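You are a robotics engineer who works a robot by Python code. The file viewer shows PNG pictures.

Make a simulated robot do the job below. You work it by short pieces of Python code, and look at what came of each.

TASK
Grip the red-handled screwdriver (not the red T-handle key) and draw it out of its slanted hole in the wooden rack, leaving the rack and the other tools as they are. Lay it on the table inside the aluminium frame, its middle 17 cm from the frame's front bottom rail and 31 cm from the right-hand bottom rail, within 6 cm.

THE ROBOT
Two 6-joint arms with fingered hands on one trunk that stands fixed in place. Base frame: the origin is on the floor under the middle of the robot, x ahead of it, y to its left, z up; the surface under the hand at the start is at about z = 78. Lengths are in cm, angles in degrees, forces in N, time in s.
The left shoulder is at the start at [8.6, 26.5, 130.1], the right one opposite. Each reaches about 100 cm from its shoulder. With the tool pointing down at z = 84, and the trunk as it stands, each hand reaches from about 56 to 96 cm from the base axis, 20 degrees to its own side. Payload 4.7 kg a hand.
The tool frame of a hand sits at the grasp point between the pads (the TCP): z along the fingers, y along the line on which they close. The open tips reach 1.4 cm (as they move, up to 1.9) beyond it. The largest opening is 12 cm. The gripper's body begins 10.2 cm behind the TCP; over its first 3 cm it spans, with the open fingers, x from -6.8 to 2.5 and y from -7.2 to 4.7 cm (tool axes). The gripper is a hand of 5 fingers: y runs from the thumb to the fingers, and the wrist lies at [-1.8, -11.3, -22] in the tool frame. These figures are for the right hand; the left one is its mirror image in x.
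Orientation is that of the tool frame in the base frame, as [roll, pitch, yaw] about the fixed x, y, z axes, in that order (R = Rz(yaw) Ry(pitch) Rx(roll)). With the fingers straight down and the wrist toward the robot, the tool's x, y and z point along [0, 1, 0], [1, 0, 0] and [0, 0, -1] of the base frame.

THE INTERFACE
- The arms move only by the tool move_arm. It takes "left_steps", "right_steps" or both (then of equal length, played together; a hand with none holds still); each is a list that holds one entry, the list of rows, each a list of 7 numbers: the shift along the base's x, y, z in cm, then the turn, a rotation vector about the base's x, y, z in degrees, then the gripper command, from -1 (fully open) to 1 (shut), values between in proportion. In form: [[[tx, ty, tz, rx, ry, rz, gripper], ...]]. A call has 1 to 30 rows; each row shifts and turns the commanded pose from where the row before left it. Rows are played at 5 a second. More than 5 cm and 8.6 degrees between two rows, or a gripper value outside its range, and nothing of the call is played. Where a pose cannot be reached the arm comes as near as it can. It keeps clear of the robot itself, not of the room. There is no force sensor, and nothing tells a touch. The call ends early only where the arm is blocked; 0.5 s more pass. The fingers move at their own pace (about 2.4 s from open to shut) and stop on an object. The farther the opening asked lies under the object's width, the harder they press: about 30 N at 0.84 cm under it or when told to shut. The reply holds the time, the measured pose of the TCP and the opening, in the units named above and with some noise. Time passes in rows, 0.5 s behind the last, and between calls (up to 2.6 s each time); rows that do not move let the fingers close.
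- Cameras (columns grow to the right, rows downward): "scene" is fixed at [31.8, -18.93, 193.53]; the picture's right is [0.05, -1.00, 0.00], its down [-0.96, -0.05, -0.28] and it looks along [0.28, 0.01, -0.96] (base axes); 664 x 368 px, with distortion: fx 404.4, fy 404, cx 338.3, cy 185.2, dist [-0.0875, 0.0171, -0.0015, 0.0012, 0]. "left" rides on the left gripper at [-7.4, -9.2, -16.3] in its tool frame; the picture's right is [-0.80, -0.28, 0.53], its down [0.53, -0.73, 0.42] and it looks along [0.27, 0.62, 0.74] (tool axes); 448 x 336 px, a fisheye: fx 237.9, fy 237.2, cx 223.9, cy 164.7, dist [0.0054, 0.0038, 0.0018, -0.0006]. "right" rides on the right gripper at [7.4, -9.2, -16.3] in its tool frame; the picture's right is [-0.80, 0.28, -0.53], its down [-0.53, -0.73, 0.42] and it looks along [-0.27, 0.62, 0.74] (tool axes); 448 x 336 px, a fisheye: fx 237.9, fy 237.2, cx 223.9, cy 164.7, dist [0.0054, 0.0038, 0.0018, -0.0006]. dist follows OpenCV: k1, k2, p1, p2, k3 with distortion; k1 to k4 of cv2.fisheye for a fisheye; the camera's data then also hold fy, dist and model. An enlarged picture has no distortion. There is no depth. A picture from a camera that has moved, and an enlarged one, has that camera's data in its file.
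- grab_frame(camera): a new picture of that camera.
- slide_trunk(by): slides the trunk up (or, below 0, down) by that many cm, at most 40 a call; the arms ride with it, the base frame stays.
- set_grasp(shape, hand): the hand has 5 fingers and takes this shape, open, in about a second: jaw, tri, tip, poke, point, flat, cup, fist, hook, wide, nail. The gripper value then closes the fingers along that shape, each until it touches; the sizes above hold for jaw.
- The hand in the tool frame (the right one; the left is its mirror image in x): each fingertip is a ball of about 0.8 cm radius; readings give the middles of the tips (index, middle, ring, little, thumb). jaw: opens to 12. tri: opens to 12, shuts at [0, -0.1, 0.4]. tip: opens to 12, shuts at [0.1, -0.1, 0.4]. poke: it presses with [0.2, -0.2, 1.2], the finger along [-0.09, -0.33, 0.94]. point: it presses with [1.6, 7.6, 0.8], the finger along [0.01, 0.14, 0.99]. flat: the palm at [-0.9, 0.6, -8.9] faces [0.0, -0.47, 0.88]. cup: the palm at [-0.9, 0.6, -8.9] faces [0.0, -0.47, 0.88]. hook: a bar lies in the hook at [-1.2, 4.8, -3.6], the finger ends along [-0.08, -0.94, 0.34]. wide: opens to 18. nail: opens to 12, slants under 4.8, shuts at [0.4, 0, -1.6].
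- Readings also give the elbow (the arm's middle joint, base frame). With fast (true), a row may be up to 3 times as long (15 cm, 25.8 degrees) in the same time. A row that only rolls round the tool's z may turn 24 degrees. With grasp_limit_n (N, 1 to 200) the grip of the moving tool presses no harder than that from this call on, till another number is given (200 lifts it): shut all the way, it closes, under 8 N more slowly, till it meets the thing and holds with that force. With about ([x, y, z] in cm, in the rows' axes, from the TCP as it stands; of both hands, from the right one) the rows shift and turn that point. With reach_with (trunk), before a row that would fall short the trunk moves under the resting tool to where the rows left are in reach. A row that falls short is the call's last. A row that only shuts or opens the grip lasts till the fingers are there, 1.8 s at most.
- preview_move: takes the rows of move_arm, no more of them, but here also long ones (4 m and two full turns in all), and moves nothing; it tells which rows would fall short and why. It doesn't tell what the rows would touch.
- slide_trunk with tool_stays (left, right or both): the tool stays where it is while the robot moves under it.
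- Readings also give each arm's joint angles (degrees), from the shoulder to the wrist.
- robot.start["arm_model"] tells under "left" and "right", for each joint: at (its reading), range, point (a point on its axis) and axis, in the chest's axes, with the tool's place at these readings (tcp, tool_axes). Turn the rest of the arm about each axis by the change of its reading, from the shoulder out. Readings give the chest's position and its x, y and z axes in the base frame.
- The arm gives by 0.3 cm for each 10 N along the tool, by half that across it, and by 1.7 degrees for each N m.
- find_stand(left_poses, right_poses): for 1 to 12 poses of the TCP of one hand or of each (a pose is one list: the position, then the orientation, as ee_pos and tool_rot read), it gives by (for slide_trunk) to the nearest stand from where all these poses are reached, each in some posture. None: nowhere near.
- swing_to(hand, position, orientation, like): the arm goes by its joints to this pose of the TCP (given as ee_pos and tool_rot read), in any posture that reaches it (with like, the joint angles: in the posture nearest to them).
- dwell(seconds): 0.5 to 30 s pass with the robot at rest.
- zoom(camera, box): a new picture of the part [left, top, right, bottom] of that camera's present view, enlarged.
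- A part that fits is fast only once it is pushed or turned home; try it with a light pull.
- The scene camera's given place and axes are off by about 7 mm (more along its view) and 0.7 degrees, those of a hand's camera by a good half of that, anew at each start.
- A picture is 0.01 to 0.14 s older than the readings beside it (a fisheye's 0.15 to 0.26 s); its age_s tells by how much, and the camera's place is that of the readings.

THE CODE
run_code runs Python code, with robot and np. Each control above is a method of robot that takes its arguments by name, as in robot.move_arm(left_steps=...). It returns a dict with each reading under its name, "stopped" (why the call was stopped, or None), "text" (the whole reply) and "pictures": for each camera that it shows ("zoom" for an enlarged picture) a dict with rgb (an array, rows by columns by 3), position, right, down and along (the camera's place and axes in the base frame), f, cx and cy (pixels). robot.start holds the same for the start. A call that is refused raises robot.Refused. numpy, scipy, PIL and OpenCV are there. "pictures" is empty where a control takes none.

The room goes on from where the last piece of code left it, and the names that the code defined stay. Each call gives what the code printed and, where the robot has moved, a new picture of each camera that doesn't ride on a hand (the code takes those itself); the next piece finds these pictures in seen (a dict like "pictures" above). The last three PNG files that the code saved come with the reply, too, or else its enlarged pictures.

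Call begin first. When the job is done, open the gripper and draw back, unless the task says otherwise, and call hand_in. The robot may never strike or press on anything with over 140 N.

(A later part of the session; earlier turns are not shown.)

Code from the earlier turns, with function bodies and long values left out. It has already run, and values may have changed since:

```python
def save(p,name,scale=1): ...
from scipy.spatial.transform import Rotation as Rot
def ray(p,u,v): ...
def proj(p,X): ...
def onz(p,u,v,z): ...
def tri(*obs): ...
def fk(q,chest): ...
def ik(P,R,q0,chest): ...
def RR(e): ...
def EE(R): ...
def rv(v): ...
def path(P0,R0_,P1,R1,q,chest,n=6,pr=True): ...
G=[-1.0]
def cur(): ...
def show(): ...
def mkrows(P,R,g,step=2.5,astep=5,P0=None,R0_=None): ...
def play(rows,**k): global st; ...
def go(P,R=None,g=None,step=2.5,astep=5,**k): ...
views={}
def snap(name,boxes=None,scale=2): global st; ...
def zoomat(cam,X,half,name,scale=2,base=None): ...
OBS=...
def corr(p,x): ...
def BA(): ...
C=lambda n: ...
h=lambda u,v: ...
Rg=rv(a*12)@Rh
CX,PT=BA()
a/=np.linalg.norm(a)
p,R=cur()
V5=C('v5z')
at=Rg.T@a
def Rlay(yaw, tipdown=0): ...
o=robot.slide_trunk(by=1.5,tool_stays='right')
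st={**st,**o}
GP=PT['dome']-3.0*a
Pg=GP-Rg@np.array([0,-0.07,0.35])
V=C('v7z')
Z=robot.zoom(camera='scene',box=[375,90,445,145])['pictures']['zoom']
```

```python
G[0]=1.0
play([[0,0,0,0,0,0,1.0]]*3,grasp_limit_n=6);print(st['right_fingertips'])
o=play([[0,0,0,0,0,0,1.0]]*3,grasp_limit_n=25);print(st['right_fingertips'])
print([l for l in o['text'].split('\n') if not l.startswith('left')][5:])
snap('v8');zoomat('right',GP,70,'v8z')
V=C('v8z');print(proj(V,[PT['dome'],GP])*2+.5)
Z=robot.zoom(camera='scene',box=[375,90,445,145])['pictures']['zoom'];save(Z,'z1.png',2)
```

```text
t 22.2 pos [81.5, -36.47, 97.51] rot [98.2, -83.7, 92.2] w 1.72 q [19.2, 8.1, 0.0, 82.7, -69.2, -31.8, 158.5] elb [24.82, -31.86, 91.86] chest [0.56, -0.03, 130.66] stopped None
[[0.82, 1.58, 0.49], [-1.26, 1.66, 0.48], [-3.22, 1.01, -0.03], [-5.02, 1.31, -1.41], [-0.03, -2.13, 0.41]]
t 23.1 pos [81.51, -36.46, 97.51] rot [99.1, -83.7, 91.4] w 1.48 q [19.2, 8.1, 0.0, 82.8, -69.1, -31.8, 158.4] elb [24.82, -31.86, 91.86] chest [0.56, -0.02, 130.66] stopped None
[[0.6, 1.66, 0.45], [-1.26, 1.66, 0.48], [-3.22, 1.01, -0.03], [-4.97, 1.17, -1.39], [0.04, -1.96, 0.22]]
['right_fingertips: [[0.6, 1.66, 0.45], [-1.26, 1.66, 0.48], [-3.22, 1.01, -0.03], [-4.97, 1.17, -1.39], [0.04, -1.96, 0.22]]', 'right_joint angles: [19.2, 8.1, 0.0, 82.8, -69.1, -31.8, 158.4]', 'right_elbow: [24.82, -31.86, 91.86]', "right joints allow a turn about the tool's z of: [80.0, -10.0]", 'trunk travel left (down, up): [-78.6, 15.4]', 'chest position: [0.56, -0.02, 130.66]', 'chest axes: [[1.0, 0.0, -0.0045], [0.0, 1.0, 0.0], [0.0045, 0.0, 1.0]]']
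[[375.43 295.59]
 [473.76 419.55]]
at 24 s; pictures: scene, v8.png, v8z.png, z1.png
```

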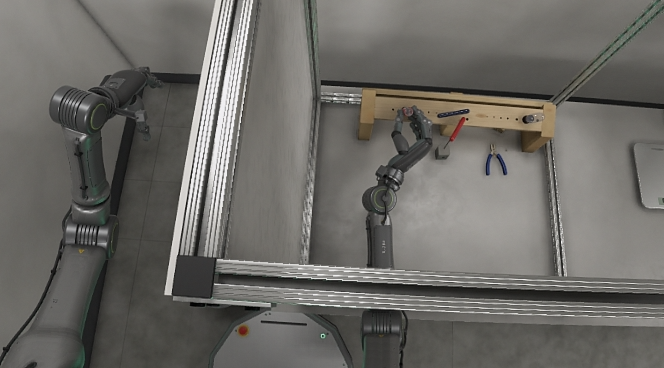

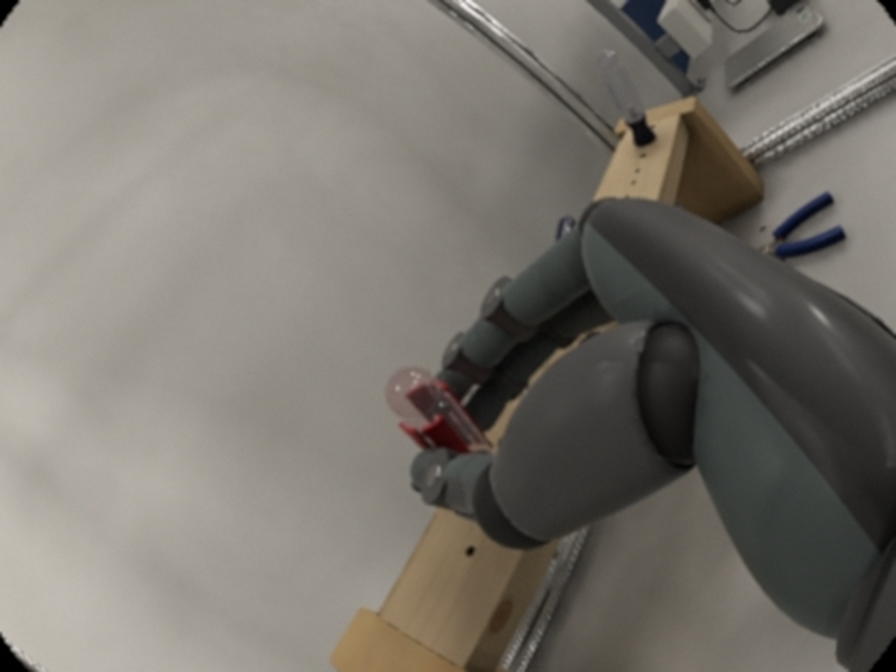

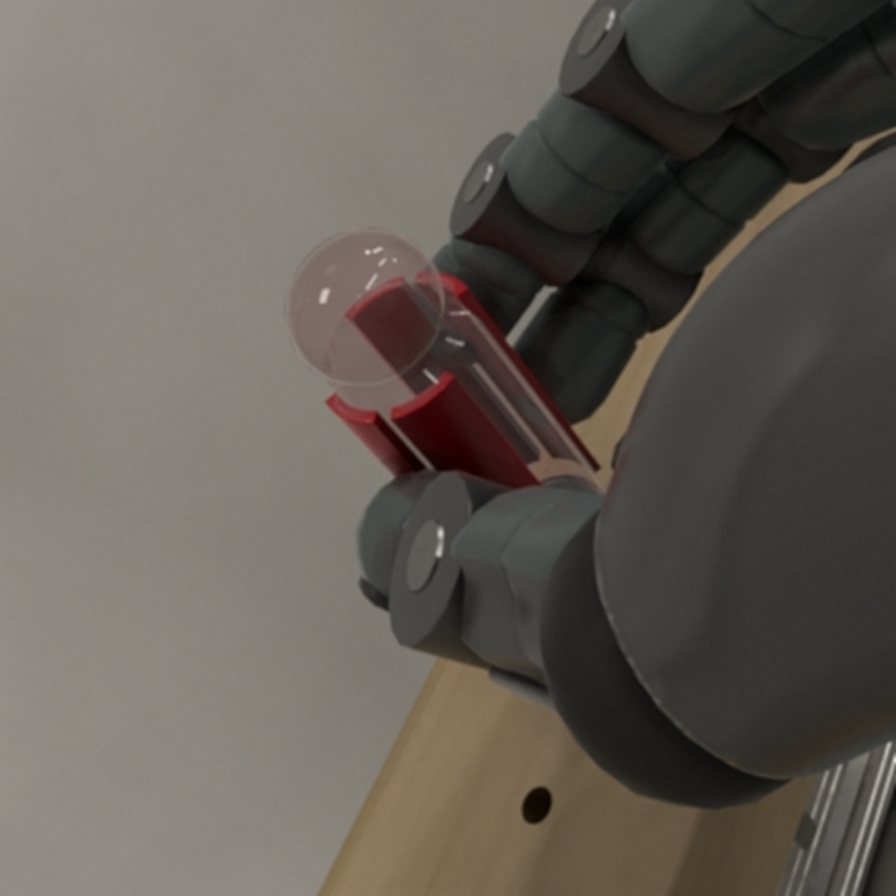

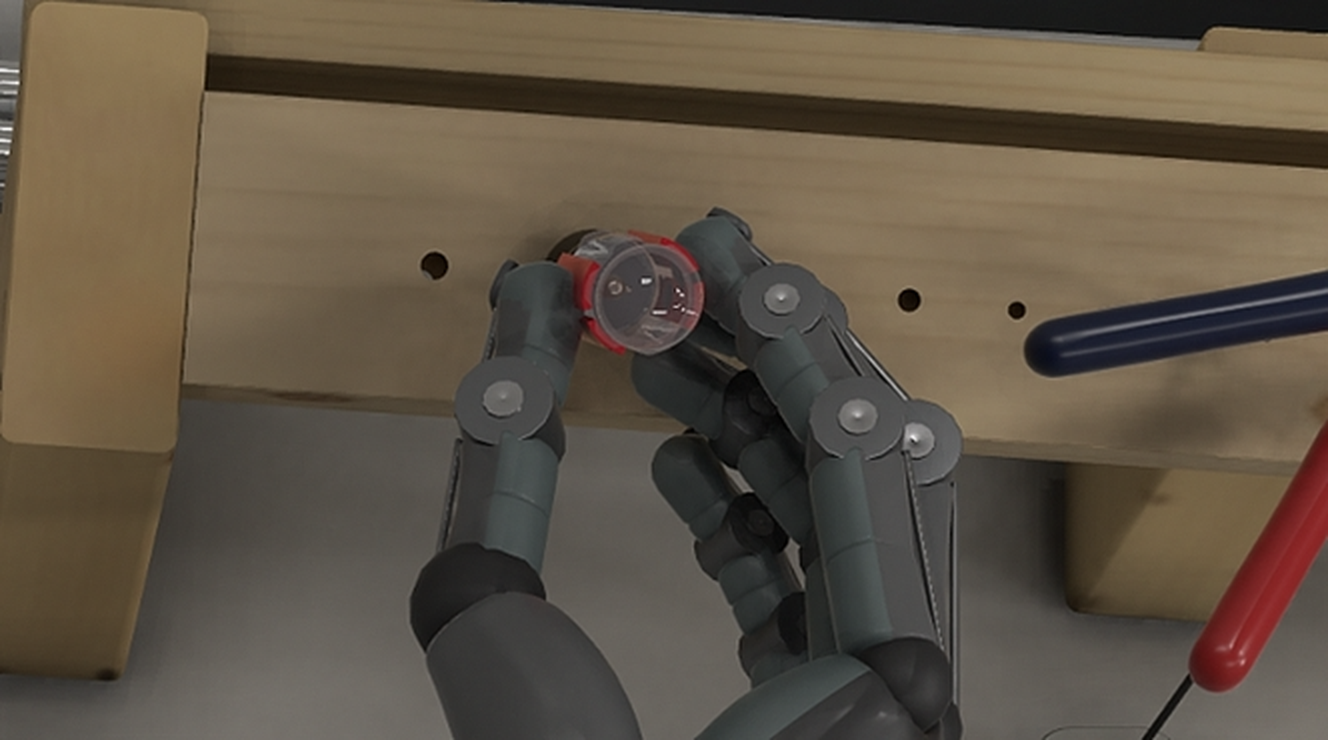

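```python
ap=a+np.array([0.008,0.004,0.005]);ap/=np.linalg.norm(ap)
play([[*map(float,ap*0.5),0,0,0,1.0]]*8);print(st['right_fingertips'])
snap('v9');zoomat('right',cur()[0],70,'v9z')
V=C('v9z');print(proj(V,[PT['dome']+4*ap,PT['hole1']])*2+.5)
Z=robot.zoom(camera='scene',box=[375,90,445,145])['pictures']['zoom'];save(Z,'z1.png',2)
```

```text
t 25.8 pos [79.3, -36.43, 100.8] rot [99.1, -83.7, 91.3] w 1.47 q [17.3, 8.4, 0.0, 91.8, -58.9, -34.7, 146.5] elb [23.28, -32.22, 91.52] chest [0.58, -0.03, 130.66] stopped None
[[0.64, 1.61, 0.49], [-1.26, 1.66, 0.48], [-3.24, 0.93, -0.06], [-4.97, 1.17, -1.39], [0.04, -1.96, 0.22]]
[[345.27 301.34]
 [597.83 888.92]]
at 26 s; pictures: scene, v9.png, v9z.png, z1.png
```

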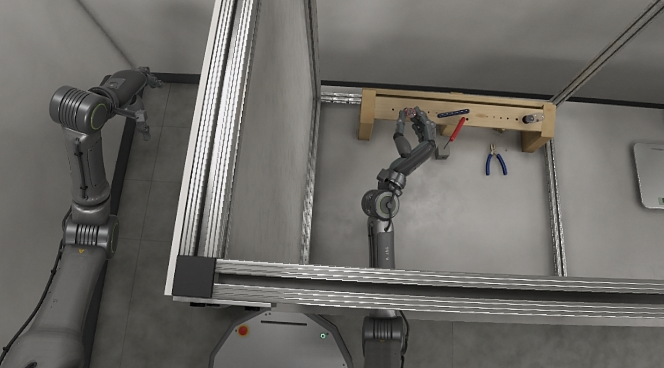

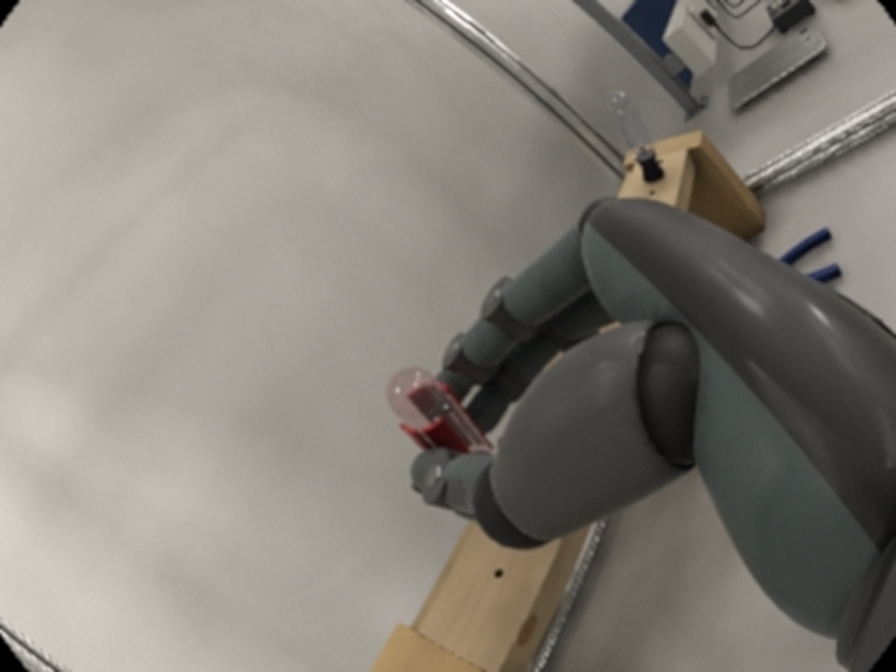

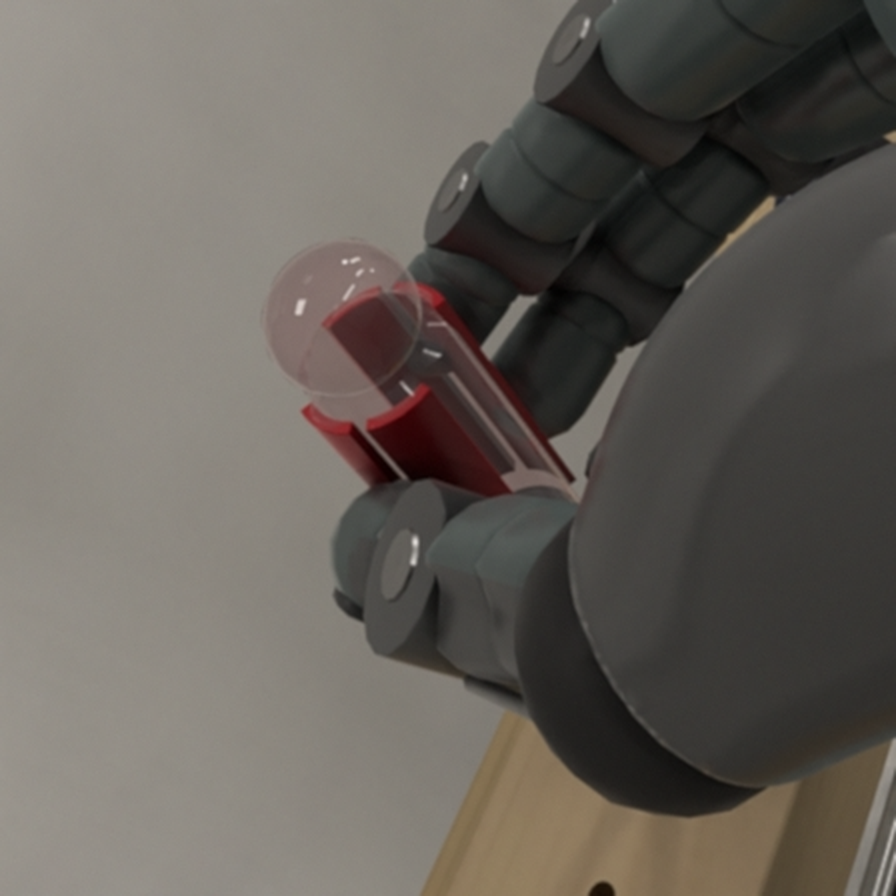

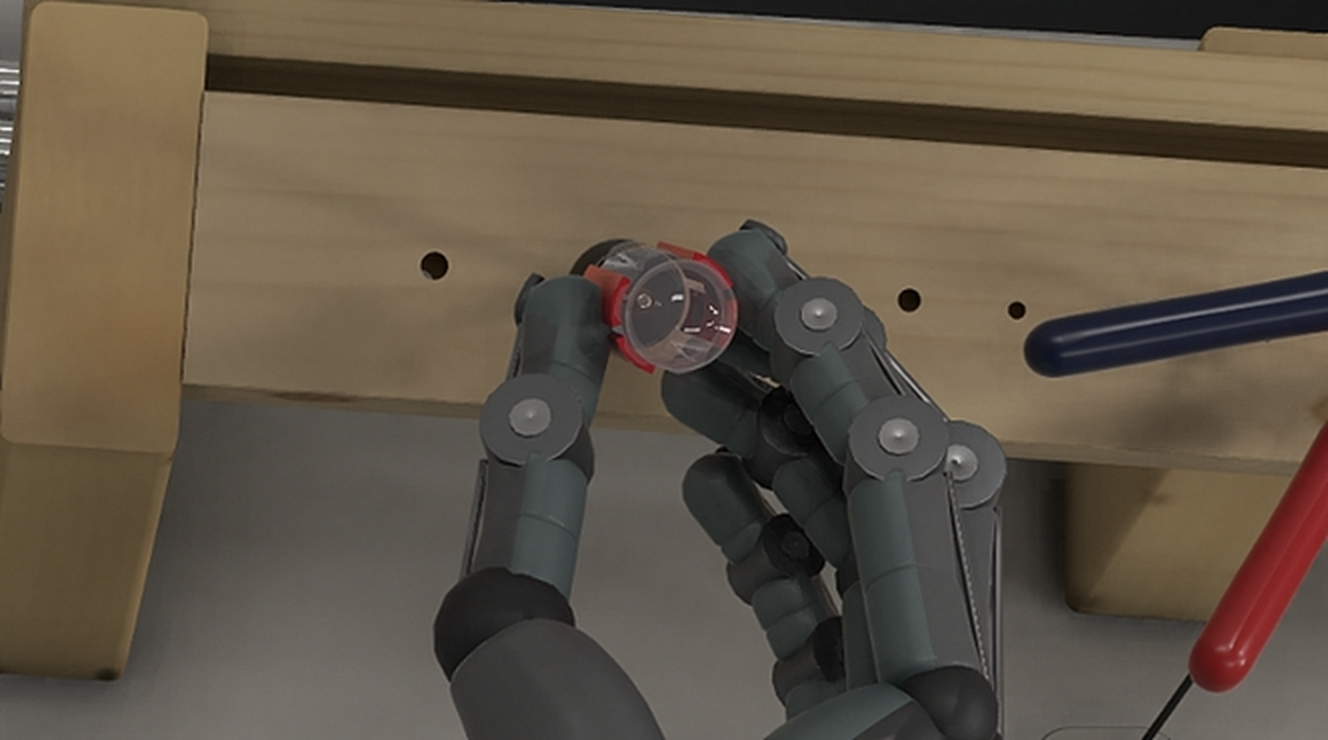

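```python
rows=[[*map(float,ap*0.75),0,0,0,1.0]]*16
print(robot.preview_move(right_steps=[rows])['text'])
play(rows);print(st['right_fingertips'])
snap('v10')
Z=robot.zoom(camera='scene',box=[375,90,455,150])['pictures']['zoom'];save(Z,'z1.png',2)
```

```text
every row is in reach
right fingertips at the last pose, as now bent (base frame): [[74.2, -37.6, 112.1], [74.2, -37.9, 110.1], [73.6, -37.5, 108.3], [72.3, -38.2, 106.5], [73.4, -34.3, 111.1]]
t 30.1 pos [73.5, -36.3, 111.35] rot [98.3, -83.8, 92.2] w 1.5 q [15.6, 10.4, 0.0, 114.1, -39.2, -48.6, 123.2] elb [21.95, -33.85, 91.39] chest [0.55, -0.03, 130.66] stopped None
[[0.67, 1.48, 0.5], [-1.37, 1.47, 0.37], [-3.24, 0.93, -0.06], [-4.97, 1.17, -1.39], [0.04, -1.96, 0.22]]
at 31 s; pictures: scene, v10.png, z1.png
```

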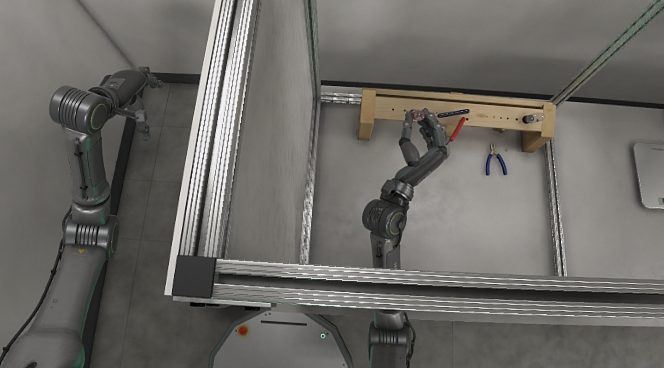

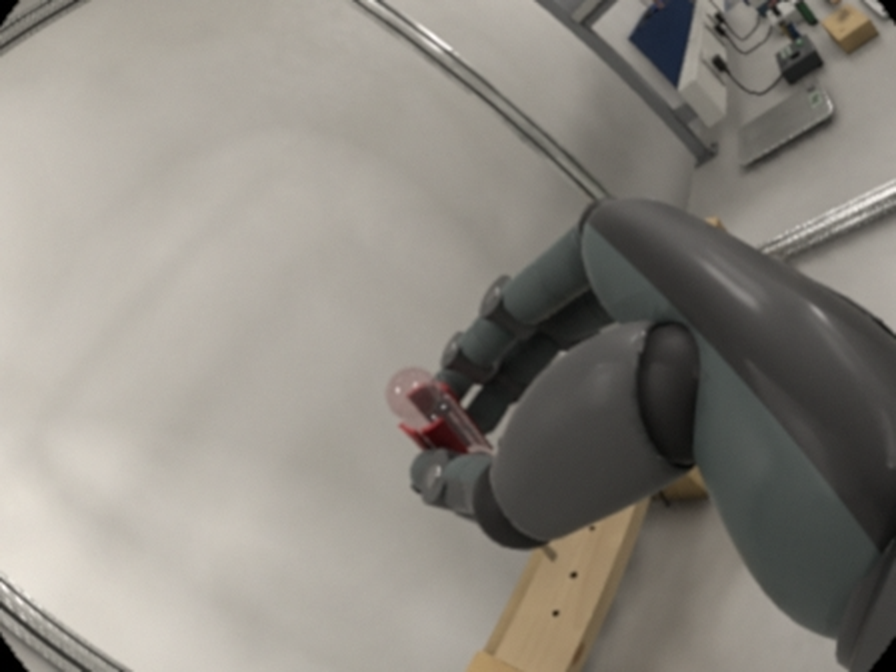

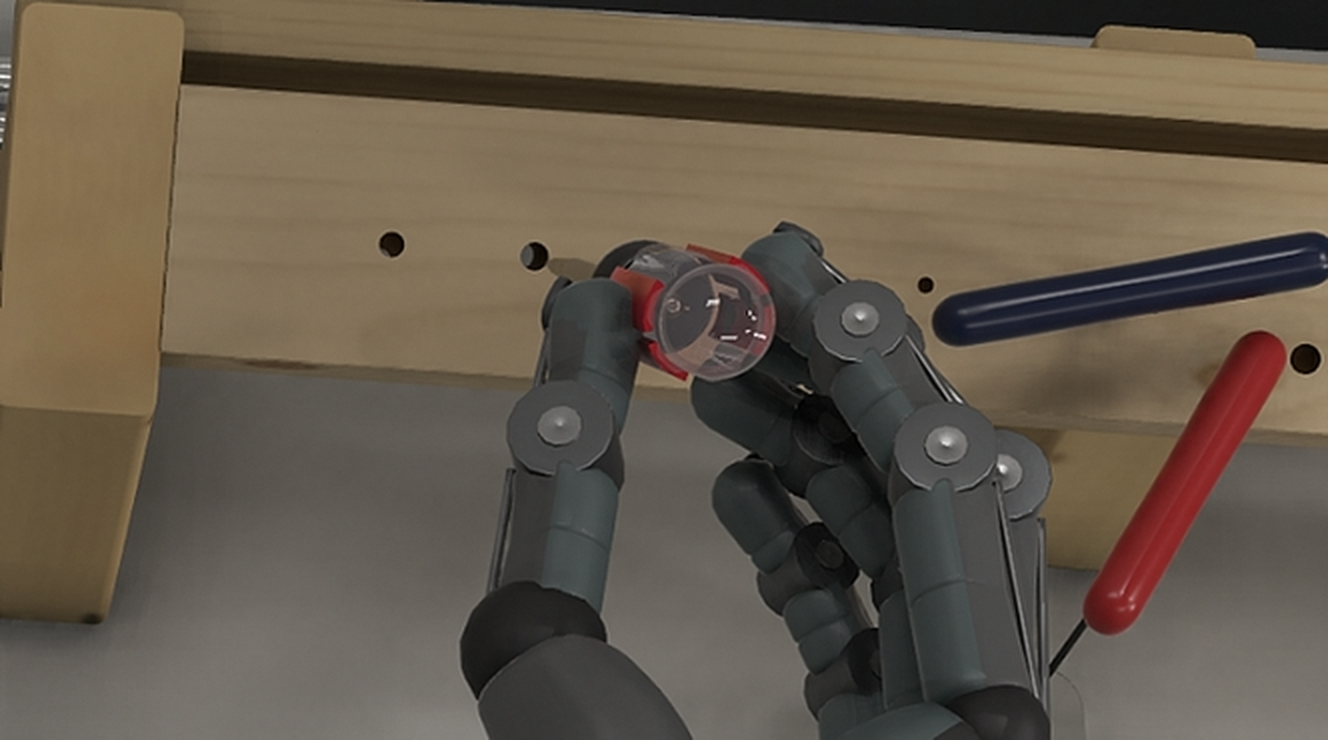

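```python
Zs=corr(Z,CX);p,R=cur()
tip=tri((C('v10'),*h(555,558)),(Zs,*h(549,267)));print('tip',tip,R.T@(tip[0]-p))
dm=tri((C('v10'),*h(411,392)),(Zs,*h(715,321)));print('dome',dm,R.T@(dm[0]-p))
tipT=R.T@(tip[0]-p);domeT=R.T@(dm[0]-p)
at=(domeT-tipT)/np.linalg.norm(domeT-tipT);print(at,np.linalg.norm(domeT-tipT))
P1=np.array([63,-39,111.]);P2=np.array([55,-46,95.]);Rl=Rlay(10)
rows=mkrows(P1,R,1)+mkrows(P2,Rl,1,P0=P1,R0_=R,astep=8)
print(len(rows),robot.preview_move(right_steps=[rows])['text'])
w=Rot.from_matrix(Rl@R.T).as_rotvec()
for k in np.linspace(0,1,6):
    Rk=Rot.from_rotvec(w*k).as_matrix()@R;Pk=P1+(P2-P1)*k;print(Pk+Rk@tipT,Pk+Rk@[7.4,-9.2,-16.3])
go(P1,R,step=1.5)
go(P2,Rl,step=1.5,astep=4.5);print(st['right_fingertips'])
snap('v11')
Z=robot.zoom(camera='scene',box=[400,150,580,280])['pictures']['zoom'];save(Z,'z1.png',2);views['Z11']=Z
```

```text
tip (array([ 81.99, -36.02,  96.99]), [0.15, 0.15]) [-14.28  -0.28   8.64]
dome (array([ 72.17, -36.01, 114.15]), [0.1, 0.1]) [ 2.82 -0.22 -1.28]
[ 0.86  0.   -0.5 ] 19.77114311313334
22 every row is in reach
right fingertips at the last pose, as now bent (base frame): [[56.4, -45.3, 94.2], [56.7, -47.0, 95.4], [56.3, -48.5, 96.6], [56.8, -49.3, 98.7], [53.1, -46.4, 94.7]]
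[ 71.51 -38.72  96.64] [ 45.27 -32.15 117.61]
[ 66.26 -44.35  92.32] [ 44.57 -33.68 116.56]
[ 61.79 -50.48  90.48] [ 44.34 -34.32 115.1 ]
[ 58.71 -56.1   90.82] [ 44.28 -34.24 112.85]
[ 57.35 -60.3   92.57] [ 44.06 -33.75 109.61]
[ 57.65 -62.48  94.69] [ 43.39 -33.26 105.38]
t 32.6 pos [62.92, -39.08, 110.94] rot [98.3, -83.8, 92.2] w 1.51 q [3.0, 14.0, 0.0, 129.4, -34.8, -51.4, 122.1] elb [12.72, -37.06, 89.77] chest [0.44, -0.05, 130.75] stopped None
t 39.2 pos [55.29, -45.93, 95.12] rot [-179.8, 29.9, 100.1] w 1.51 q [10.2, 32.8, 0.0, 128.3, 9.4, -96.5, -6.0] elb [17.83, -49.65, 96.21] chest [0.64, 0.01, 130.79] stopped None
[[0.53, 1.58, 0.44], [-1.37, 1.47, 0.37], [-3.24, 0.93, -0.06], [-4.97, 1.17, -1.39], [-0.06, -1.96, 0.34]]
at 40 s; pictures: scene, v11.png, z1.png
```

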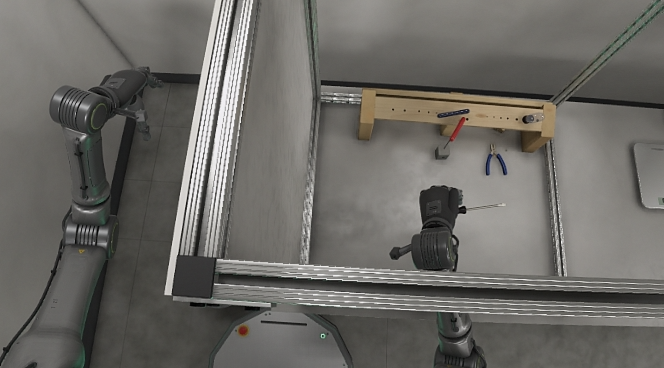

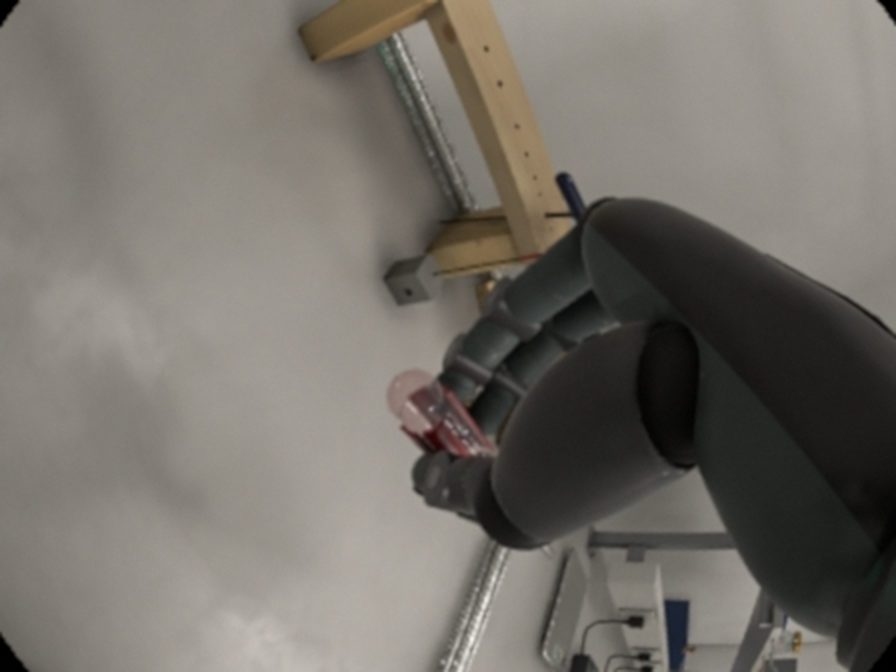

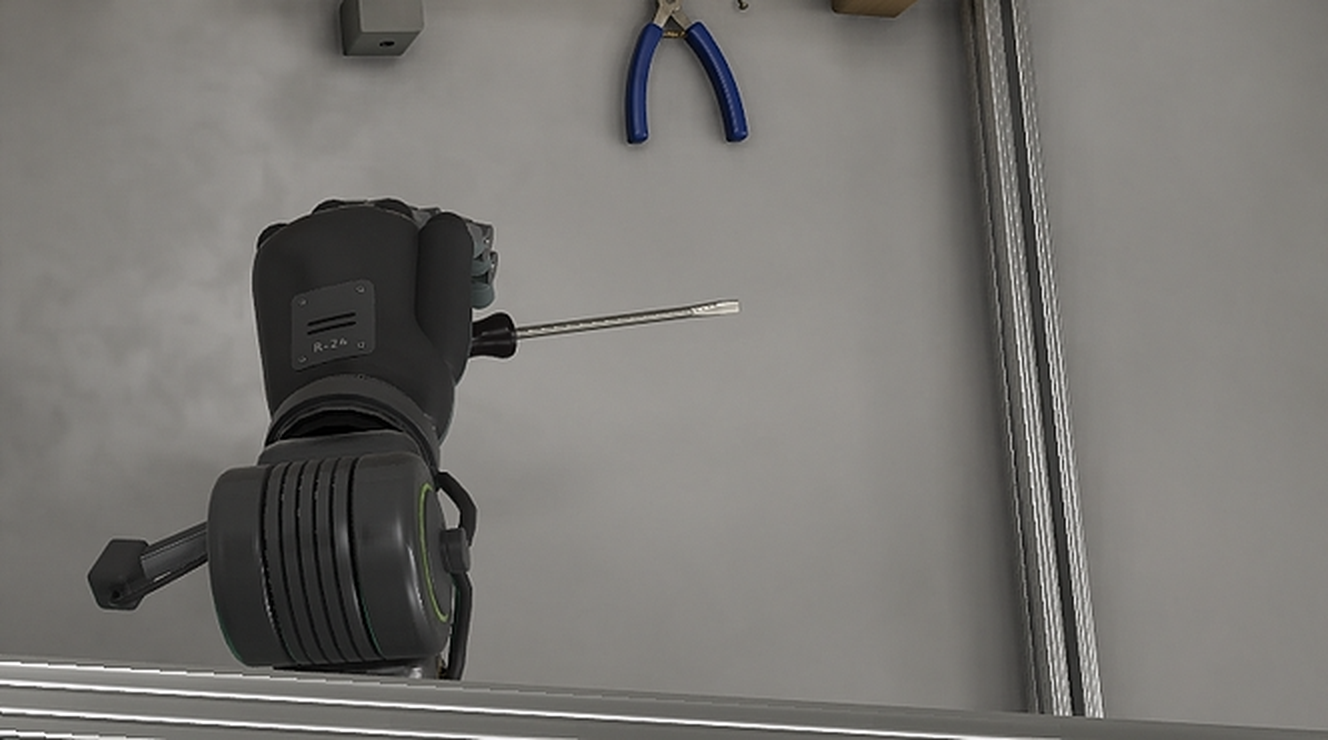

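```python
zoomat('right',[76,-49,80],35,'v11a');zoomat('right',[81,-27,80],35,'v11b')
Z=robot.zoom(camera='right',box=[0,180,156,336])['pictures']['zoom'];Z['tool']=cur();views['v11c']=Z;save(Z,'v11c.png',2)
p,R=cur();print('tip pred',proj(C('Z11'),p+R@tipT)*2+.5, proj(C('v11'),p+R@tipT)*2+.5)
print('tip',tri((C('Z11'),*h(739,306)),(C('v11'),*h(551,556))))
```

```text
tip pred [[738.55 311.14]] [[554.2 558.2]]
tip (array([ 58.21, -62.62,  94.37]), [0.04, 0.04])
at 40 s; pictures: v11a.png, v11b.png, v11c.png
```

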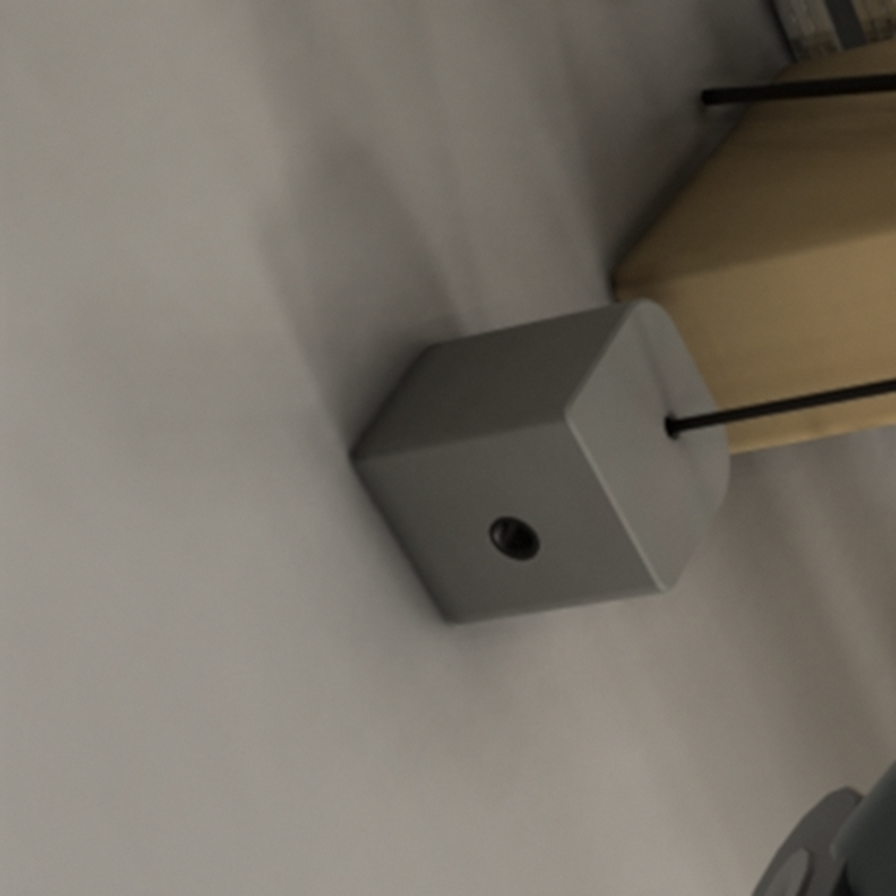

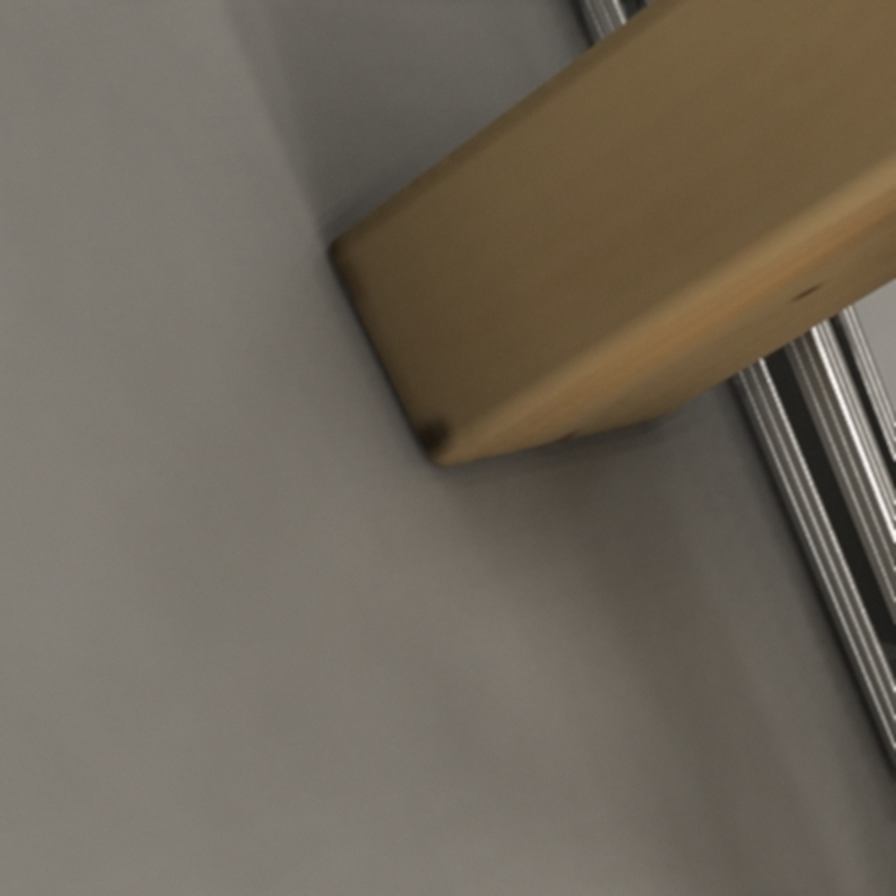

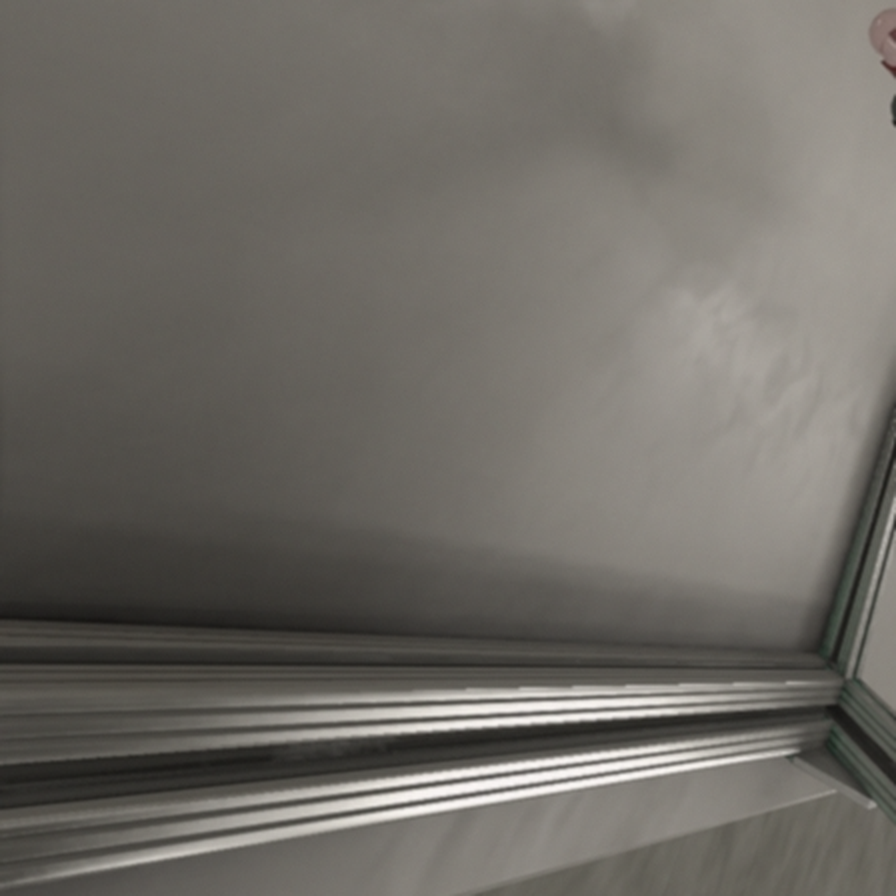

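```python
print('block FL',tri((C('v11a'),*h(352,458)),(C('Z1'),*h(847,624)),(C('Z11'),*h(345,55))))
print('block FR',tri((C('v11a'),*h(449,623)),(C('Z1'),*h(925,626)),(C('Z11'),*h(401,56))))
print('block hole',tri((C('v11a'),*h(514,538)),(C('Z1'),*h(905,610))))
print('foot L',tri((C('v11b'),*h(329,250)),(C('Z1'),*h(278,483))))
print('foot R',tri((C('v11b'),*h(434,462)),(C('Z1'),*h(359,488))))
for zt in (78,):
  for uv in ((0,620),(400,635),(818,652),(860,510)): print('rail foot',onz(C('v11c'),*h(*uv),zt))
  for uv in ((0,885),(400,815),(790,753)): print('rail outer top',onz(C('v11c'),*h(*uv),zt+3))
  for uv in ((962,20),(995,350),(1030,705)): print('right foot',onz(C('Z11'),*h(*uv),zt))
  for uv in ((1024,20),(1062,350),(1103,712)): print('right outer top',onz(C('Z11'),*h(*uv),zt+3))
```

```text
block FL (array([ 76.03, -48.53,  77.93]), [0.07, 0.09, 0.02])
block FR (array([ 76.11, -51.72,  78.  ]), [0.03, 0.03, 0.04])
block hole (array([ 76.03, -50.39,  79.98]), [0.03, 0.03])
foot L (array([ 81.05, -24.09,  78.07]), [0.05, 0.05])
foot R (array([ 81.05, -27.61,  78.06]), [0.0, 0.0])
rail foot [ 33.63 -42.43  78.  ]
rail foot [ 33.65 -52.75  78.  ]
rail foot [ 33.64 -83.31  78.  ]
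rail foot [ 40.37 -83.1   78.  ]
rail outer top [ 31.48 -45.76  81.  ]
rail outer top [ 31.52 -54.69  81.  ]
rail outer top [ 31.41 -78.09  81.  ]
right foot [ 80.05 -83.54  78.  ]
right foot [ 60.94 -83.47  78.  ]
right foot [ 42.14 -83.38  78.  ]
right outer top [ 78.99 -85.32  81.  ]
right outer top [ 60.37 -85.37  81.  ]
right outer top [ 41.71 -85.39  81.  ]
at 40 s; pictures: none, as the robot has not moved
```

```python
midT=(domeT+1.0*at+tipT)/2
Pl=np.array([50.4,-52.8,0])-Rl@midT;Pl[2]=82.5
print(Pl,robot.preview_move(right_steps=[mkrows(Pl,Rl,1)+[[0,0,-3,0,0,0,1]]])['text'])
go(Pl,Rl,step=1.2);print(st['right_fingertips'])
snap('v12');zoomat('right',cur()[0],80,'v12z')
Z=robot.zoom(camera='scene',box=[400,170,560,280])['pictures']['zoom'];save(Z,'z1.png',2);views['Z12']=Z
```

```text
[ 49.54 -46.55  82.5 ] every row is in reach
right fingertips at the last pose, as now bent (base frame): [[50.8, -45.9, 78.9], [51.1, -47.6, 79.9], [50.8, -49.0, 81.1], [51.2, -49.8, 83.3], [47.6, -47.0, 79.3]]
t 42.5 pos [49.38, -46.45, 82.61] rot [179.8, 30.3, 99.9] w 1.51 q [-5.9, 24.2, 0.0, 123.2, 0.4, -75.5, -10.2] elb [5.8, -44.05, 91.64] chest [0.49, -0.09, 130.74] stopped None
[[0.53, 1.58, 0.44], [-1.37, 1.47, 0.37], [-3.24, 0.93, -0.06], [-4.97, 1.17, -1.39], [-0.06, -1.96, 0.34]]
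at 43 s; pictures: scene, v12.png, v12z.png, z1.png
```

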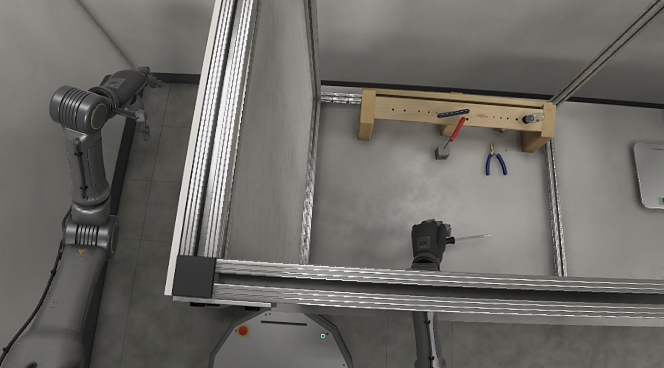

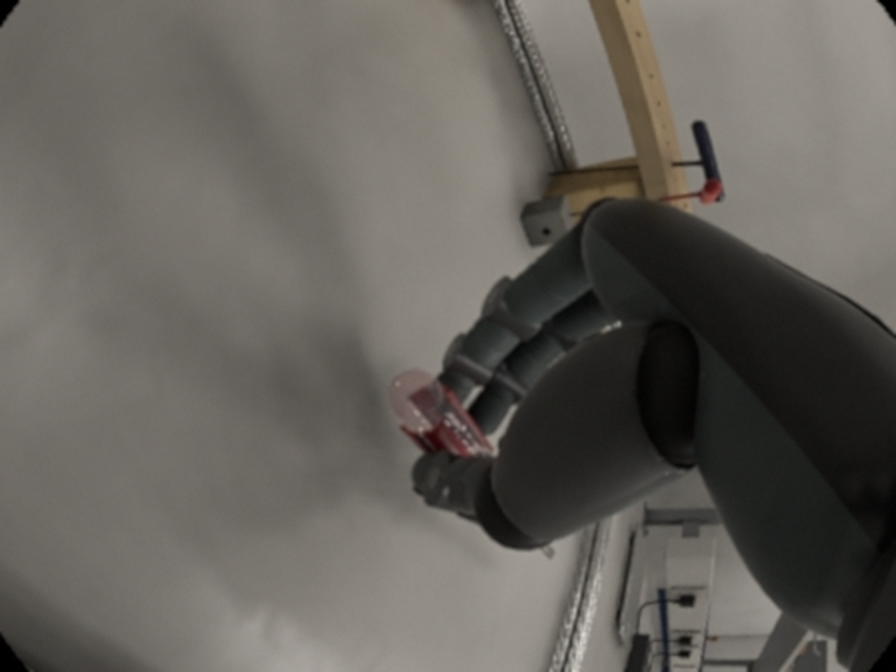

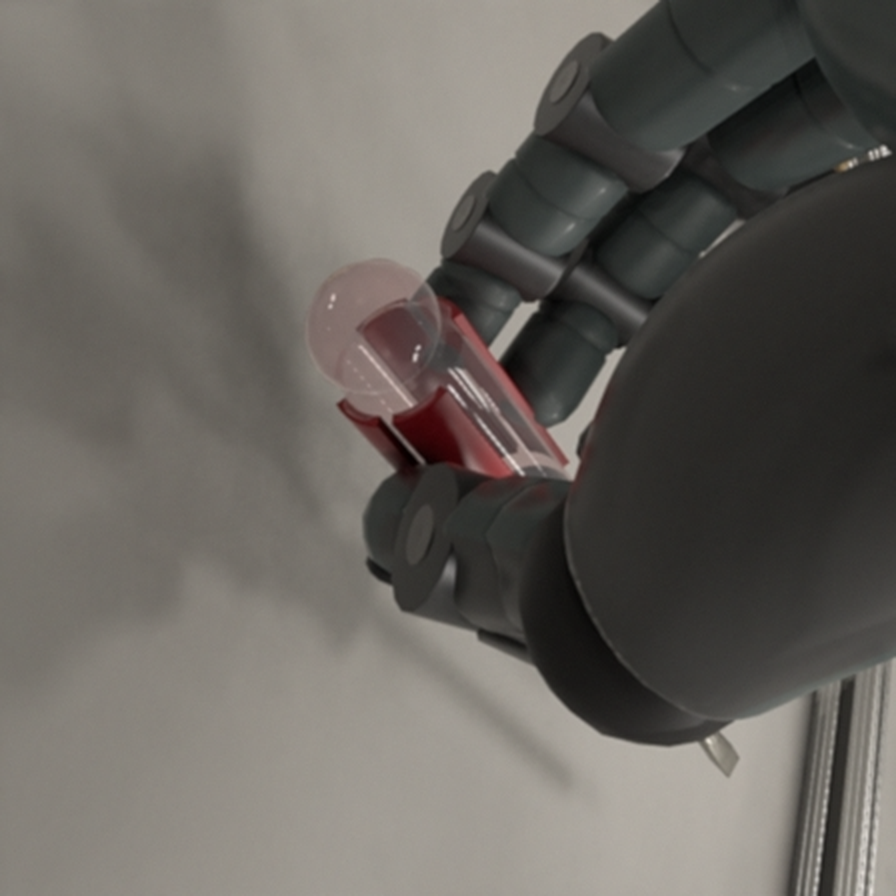

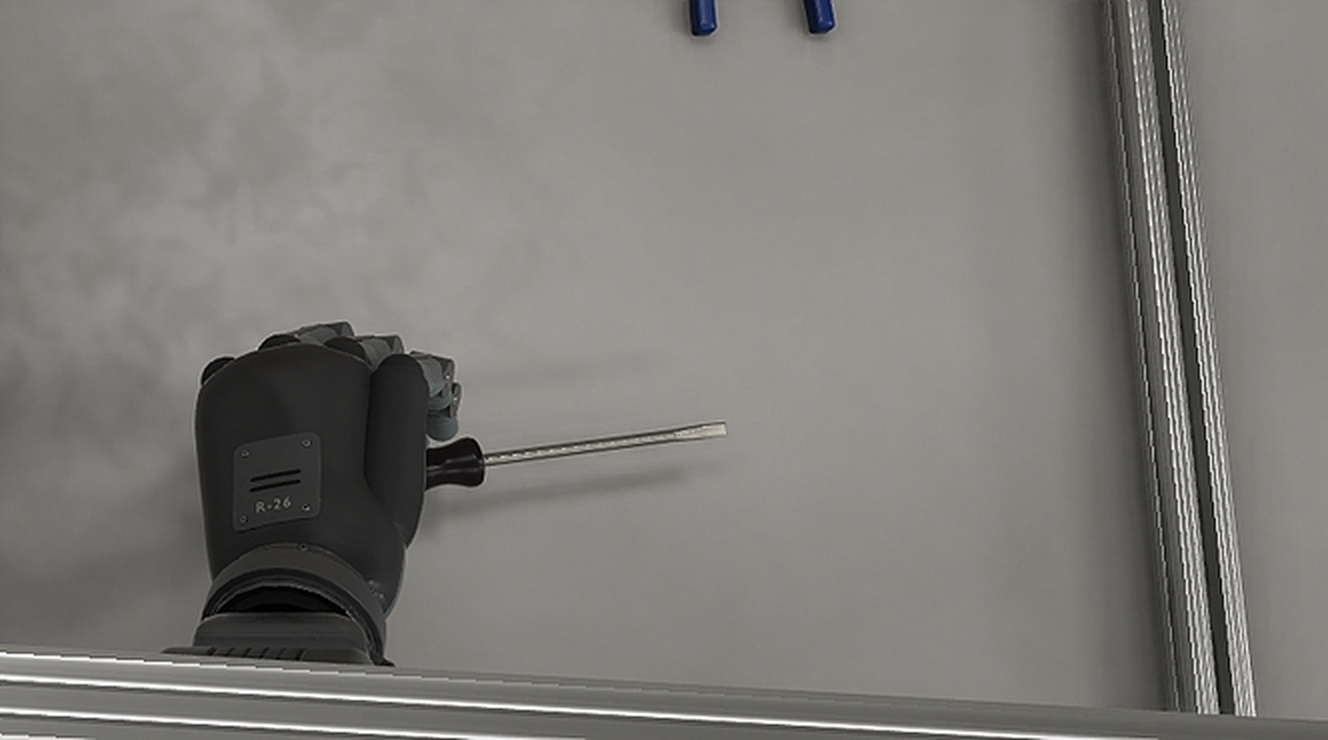

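```python
print('tip',tri((C('Z12'),*h(727,428)),(C('v12z'),*h(734,769))))
p,R=cur()
go([p[0],p[1],80.2],R,step=0.5)
p,R=cur()
go([p[0],p[1],79.55],R,step=0.2);print(st['right_fingertips'])
snap('v13');zoomat('right',cur()[0],80,'v13z')
Z=robot.zoom(camera='scene',box=[400,200,510,270])['pictures']['zoom'];save(Z,'z1.png',2);views['Z13']=Z
```

```text
tip (array([ 52.31, -63.13,  82.14]), [0.07, 0.07])
t 44.5 pos [49.39, -46.43, 80.02] rot [179.8, 30.3, 100.0] w 1.51 q [-6.8, 22.5, 0.0, 119.8, -0.9, -71.2, -11.1] elb [4.98, -43.09, 91.27] chest [0.5, -0.09, 130.74] stopped None
t 45.3 pos [49.36, -46.46, 79.66] rot [179.7, 30.3, 99.8] w 1.51 q [-7.0, 22.2, 0.0, 119.4, -1.2, -70.5, -11.2] elb [4.51, -42.78, 91.25] chest [0.48, -0.07, 130.75] stopped None
[[0.53, 1.58, 0.44], [-1.37, 1.47, 0.37], [-3.24, 0.93, -0.06], [-4.97, 1.17, -1.39], [-0.06, -1.96, 0.34]]
at 46 s; pictures: scene, v13.png, v13z.png, z1.png
```

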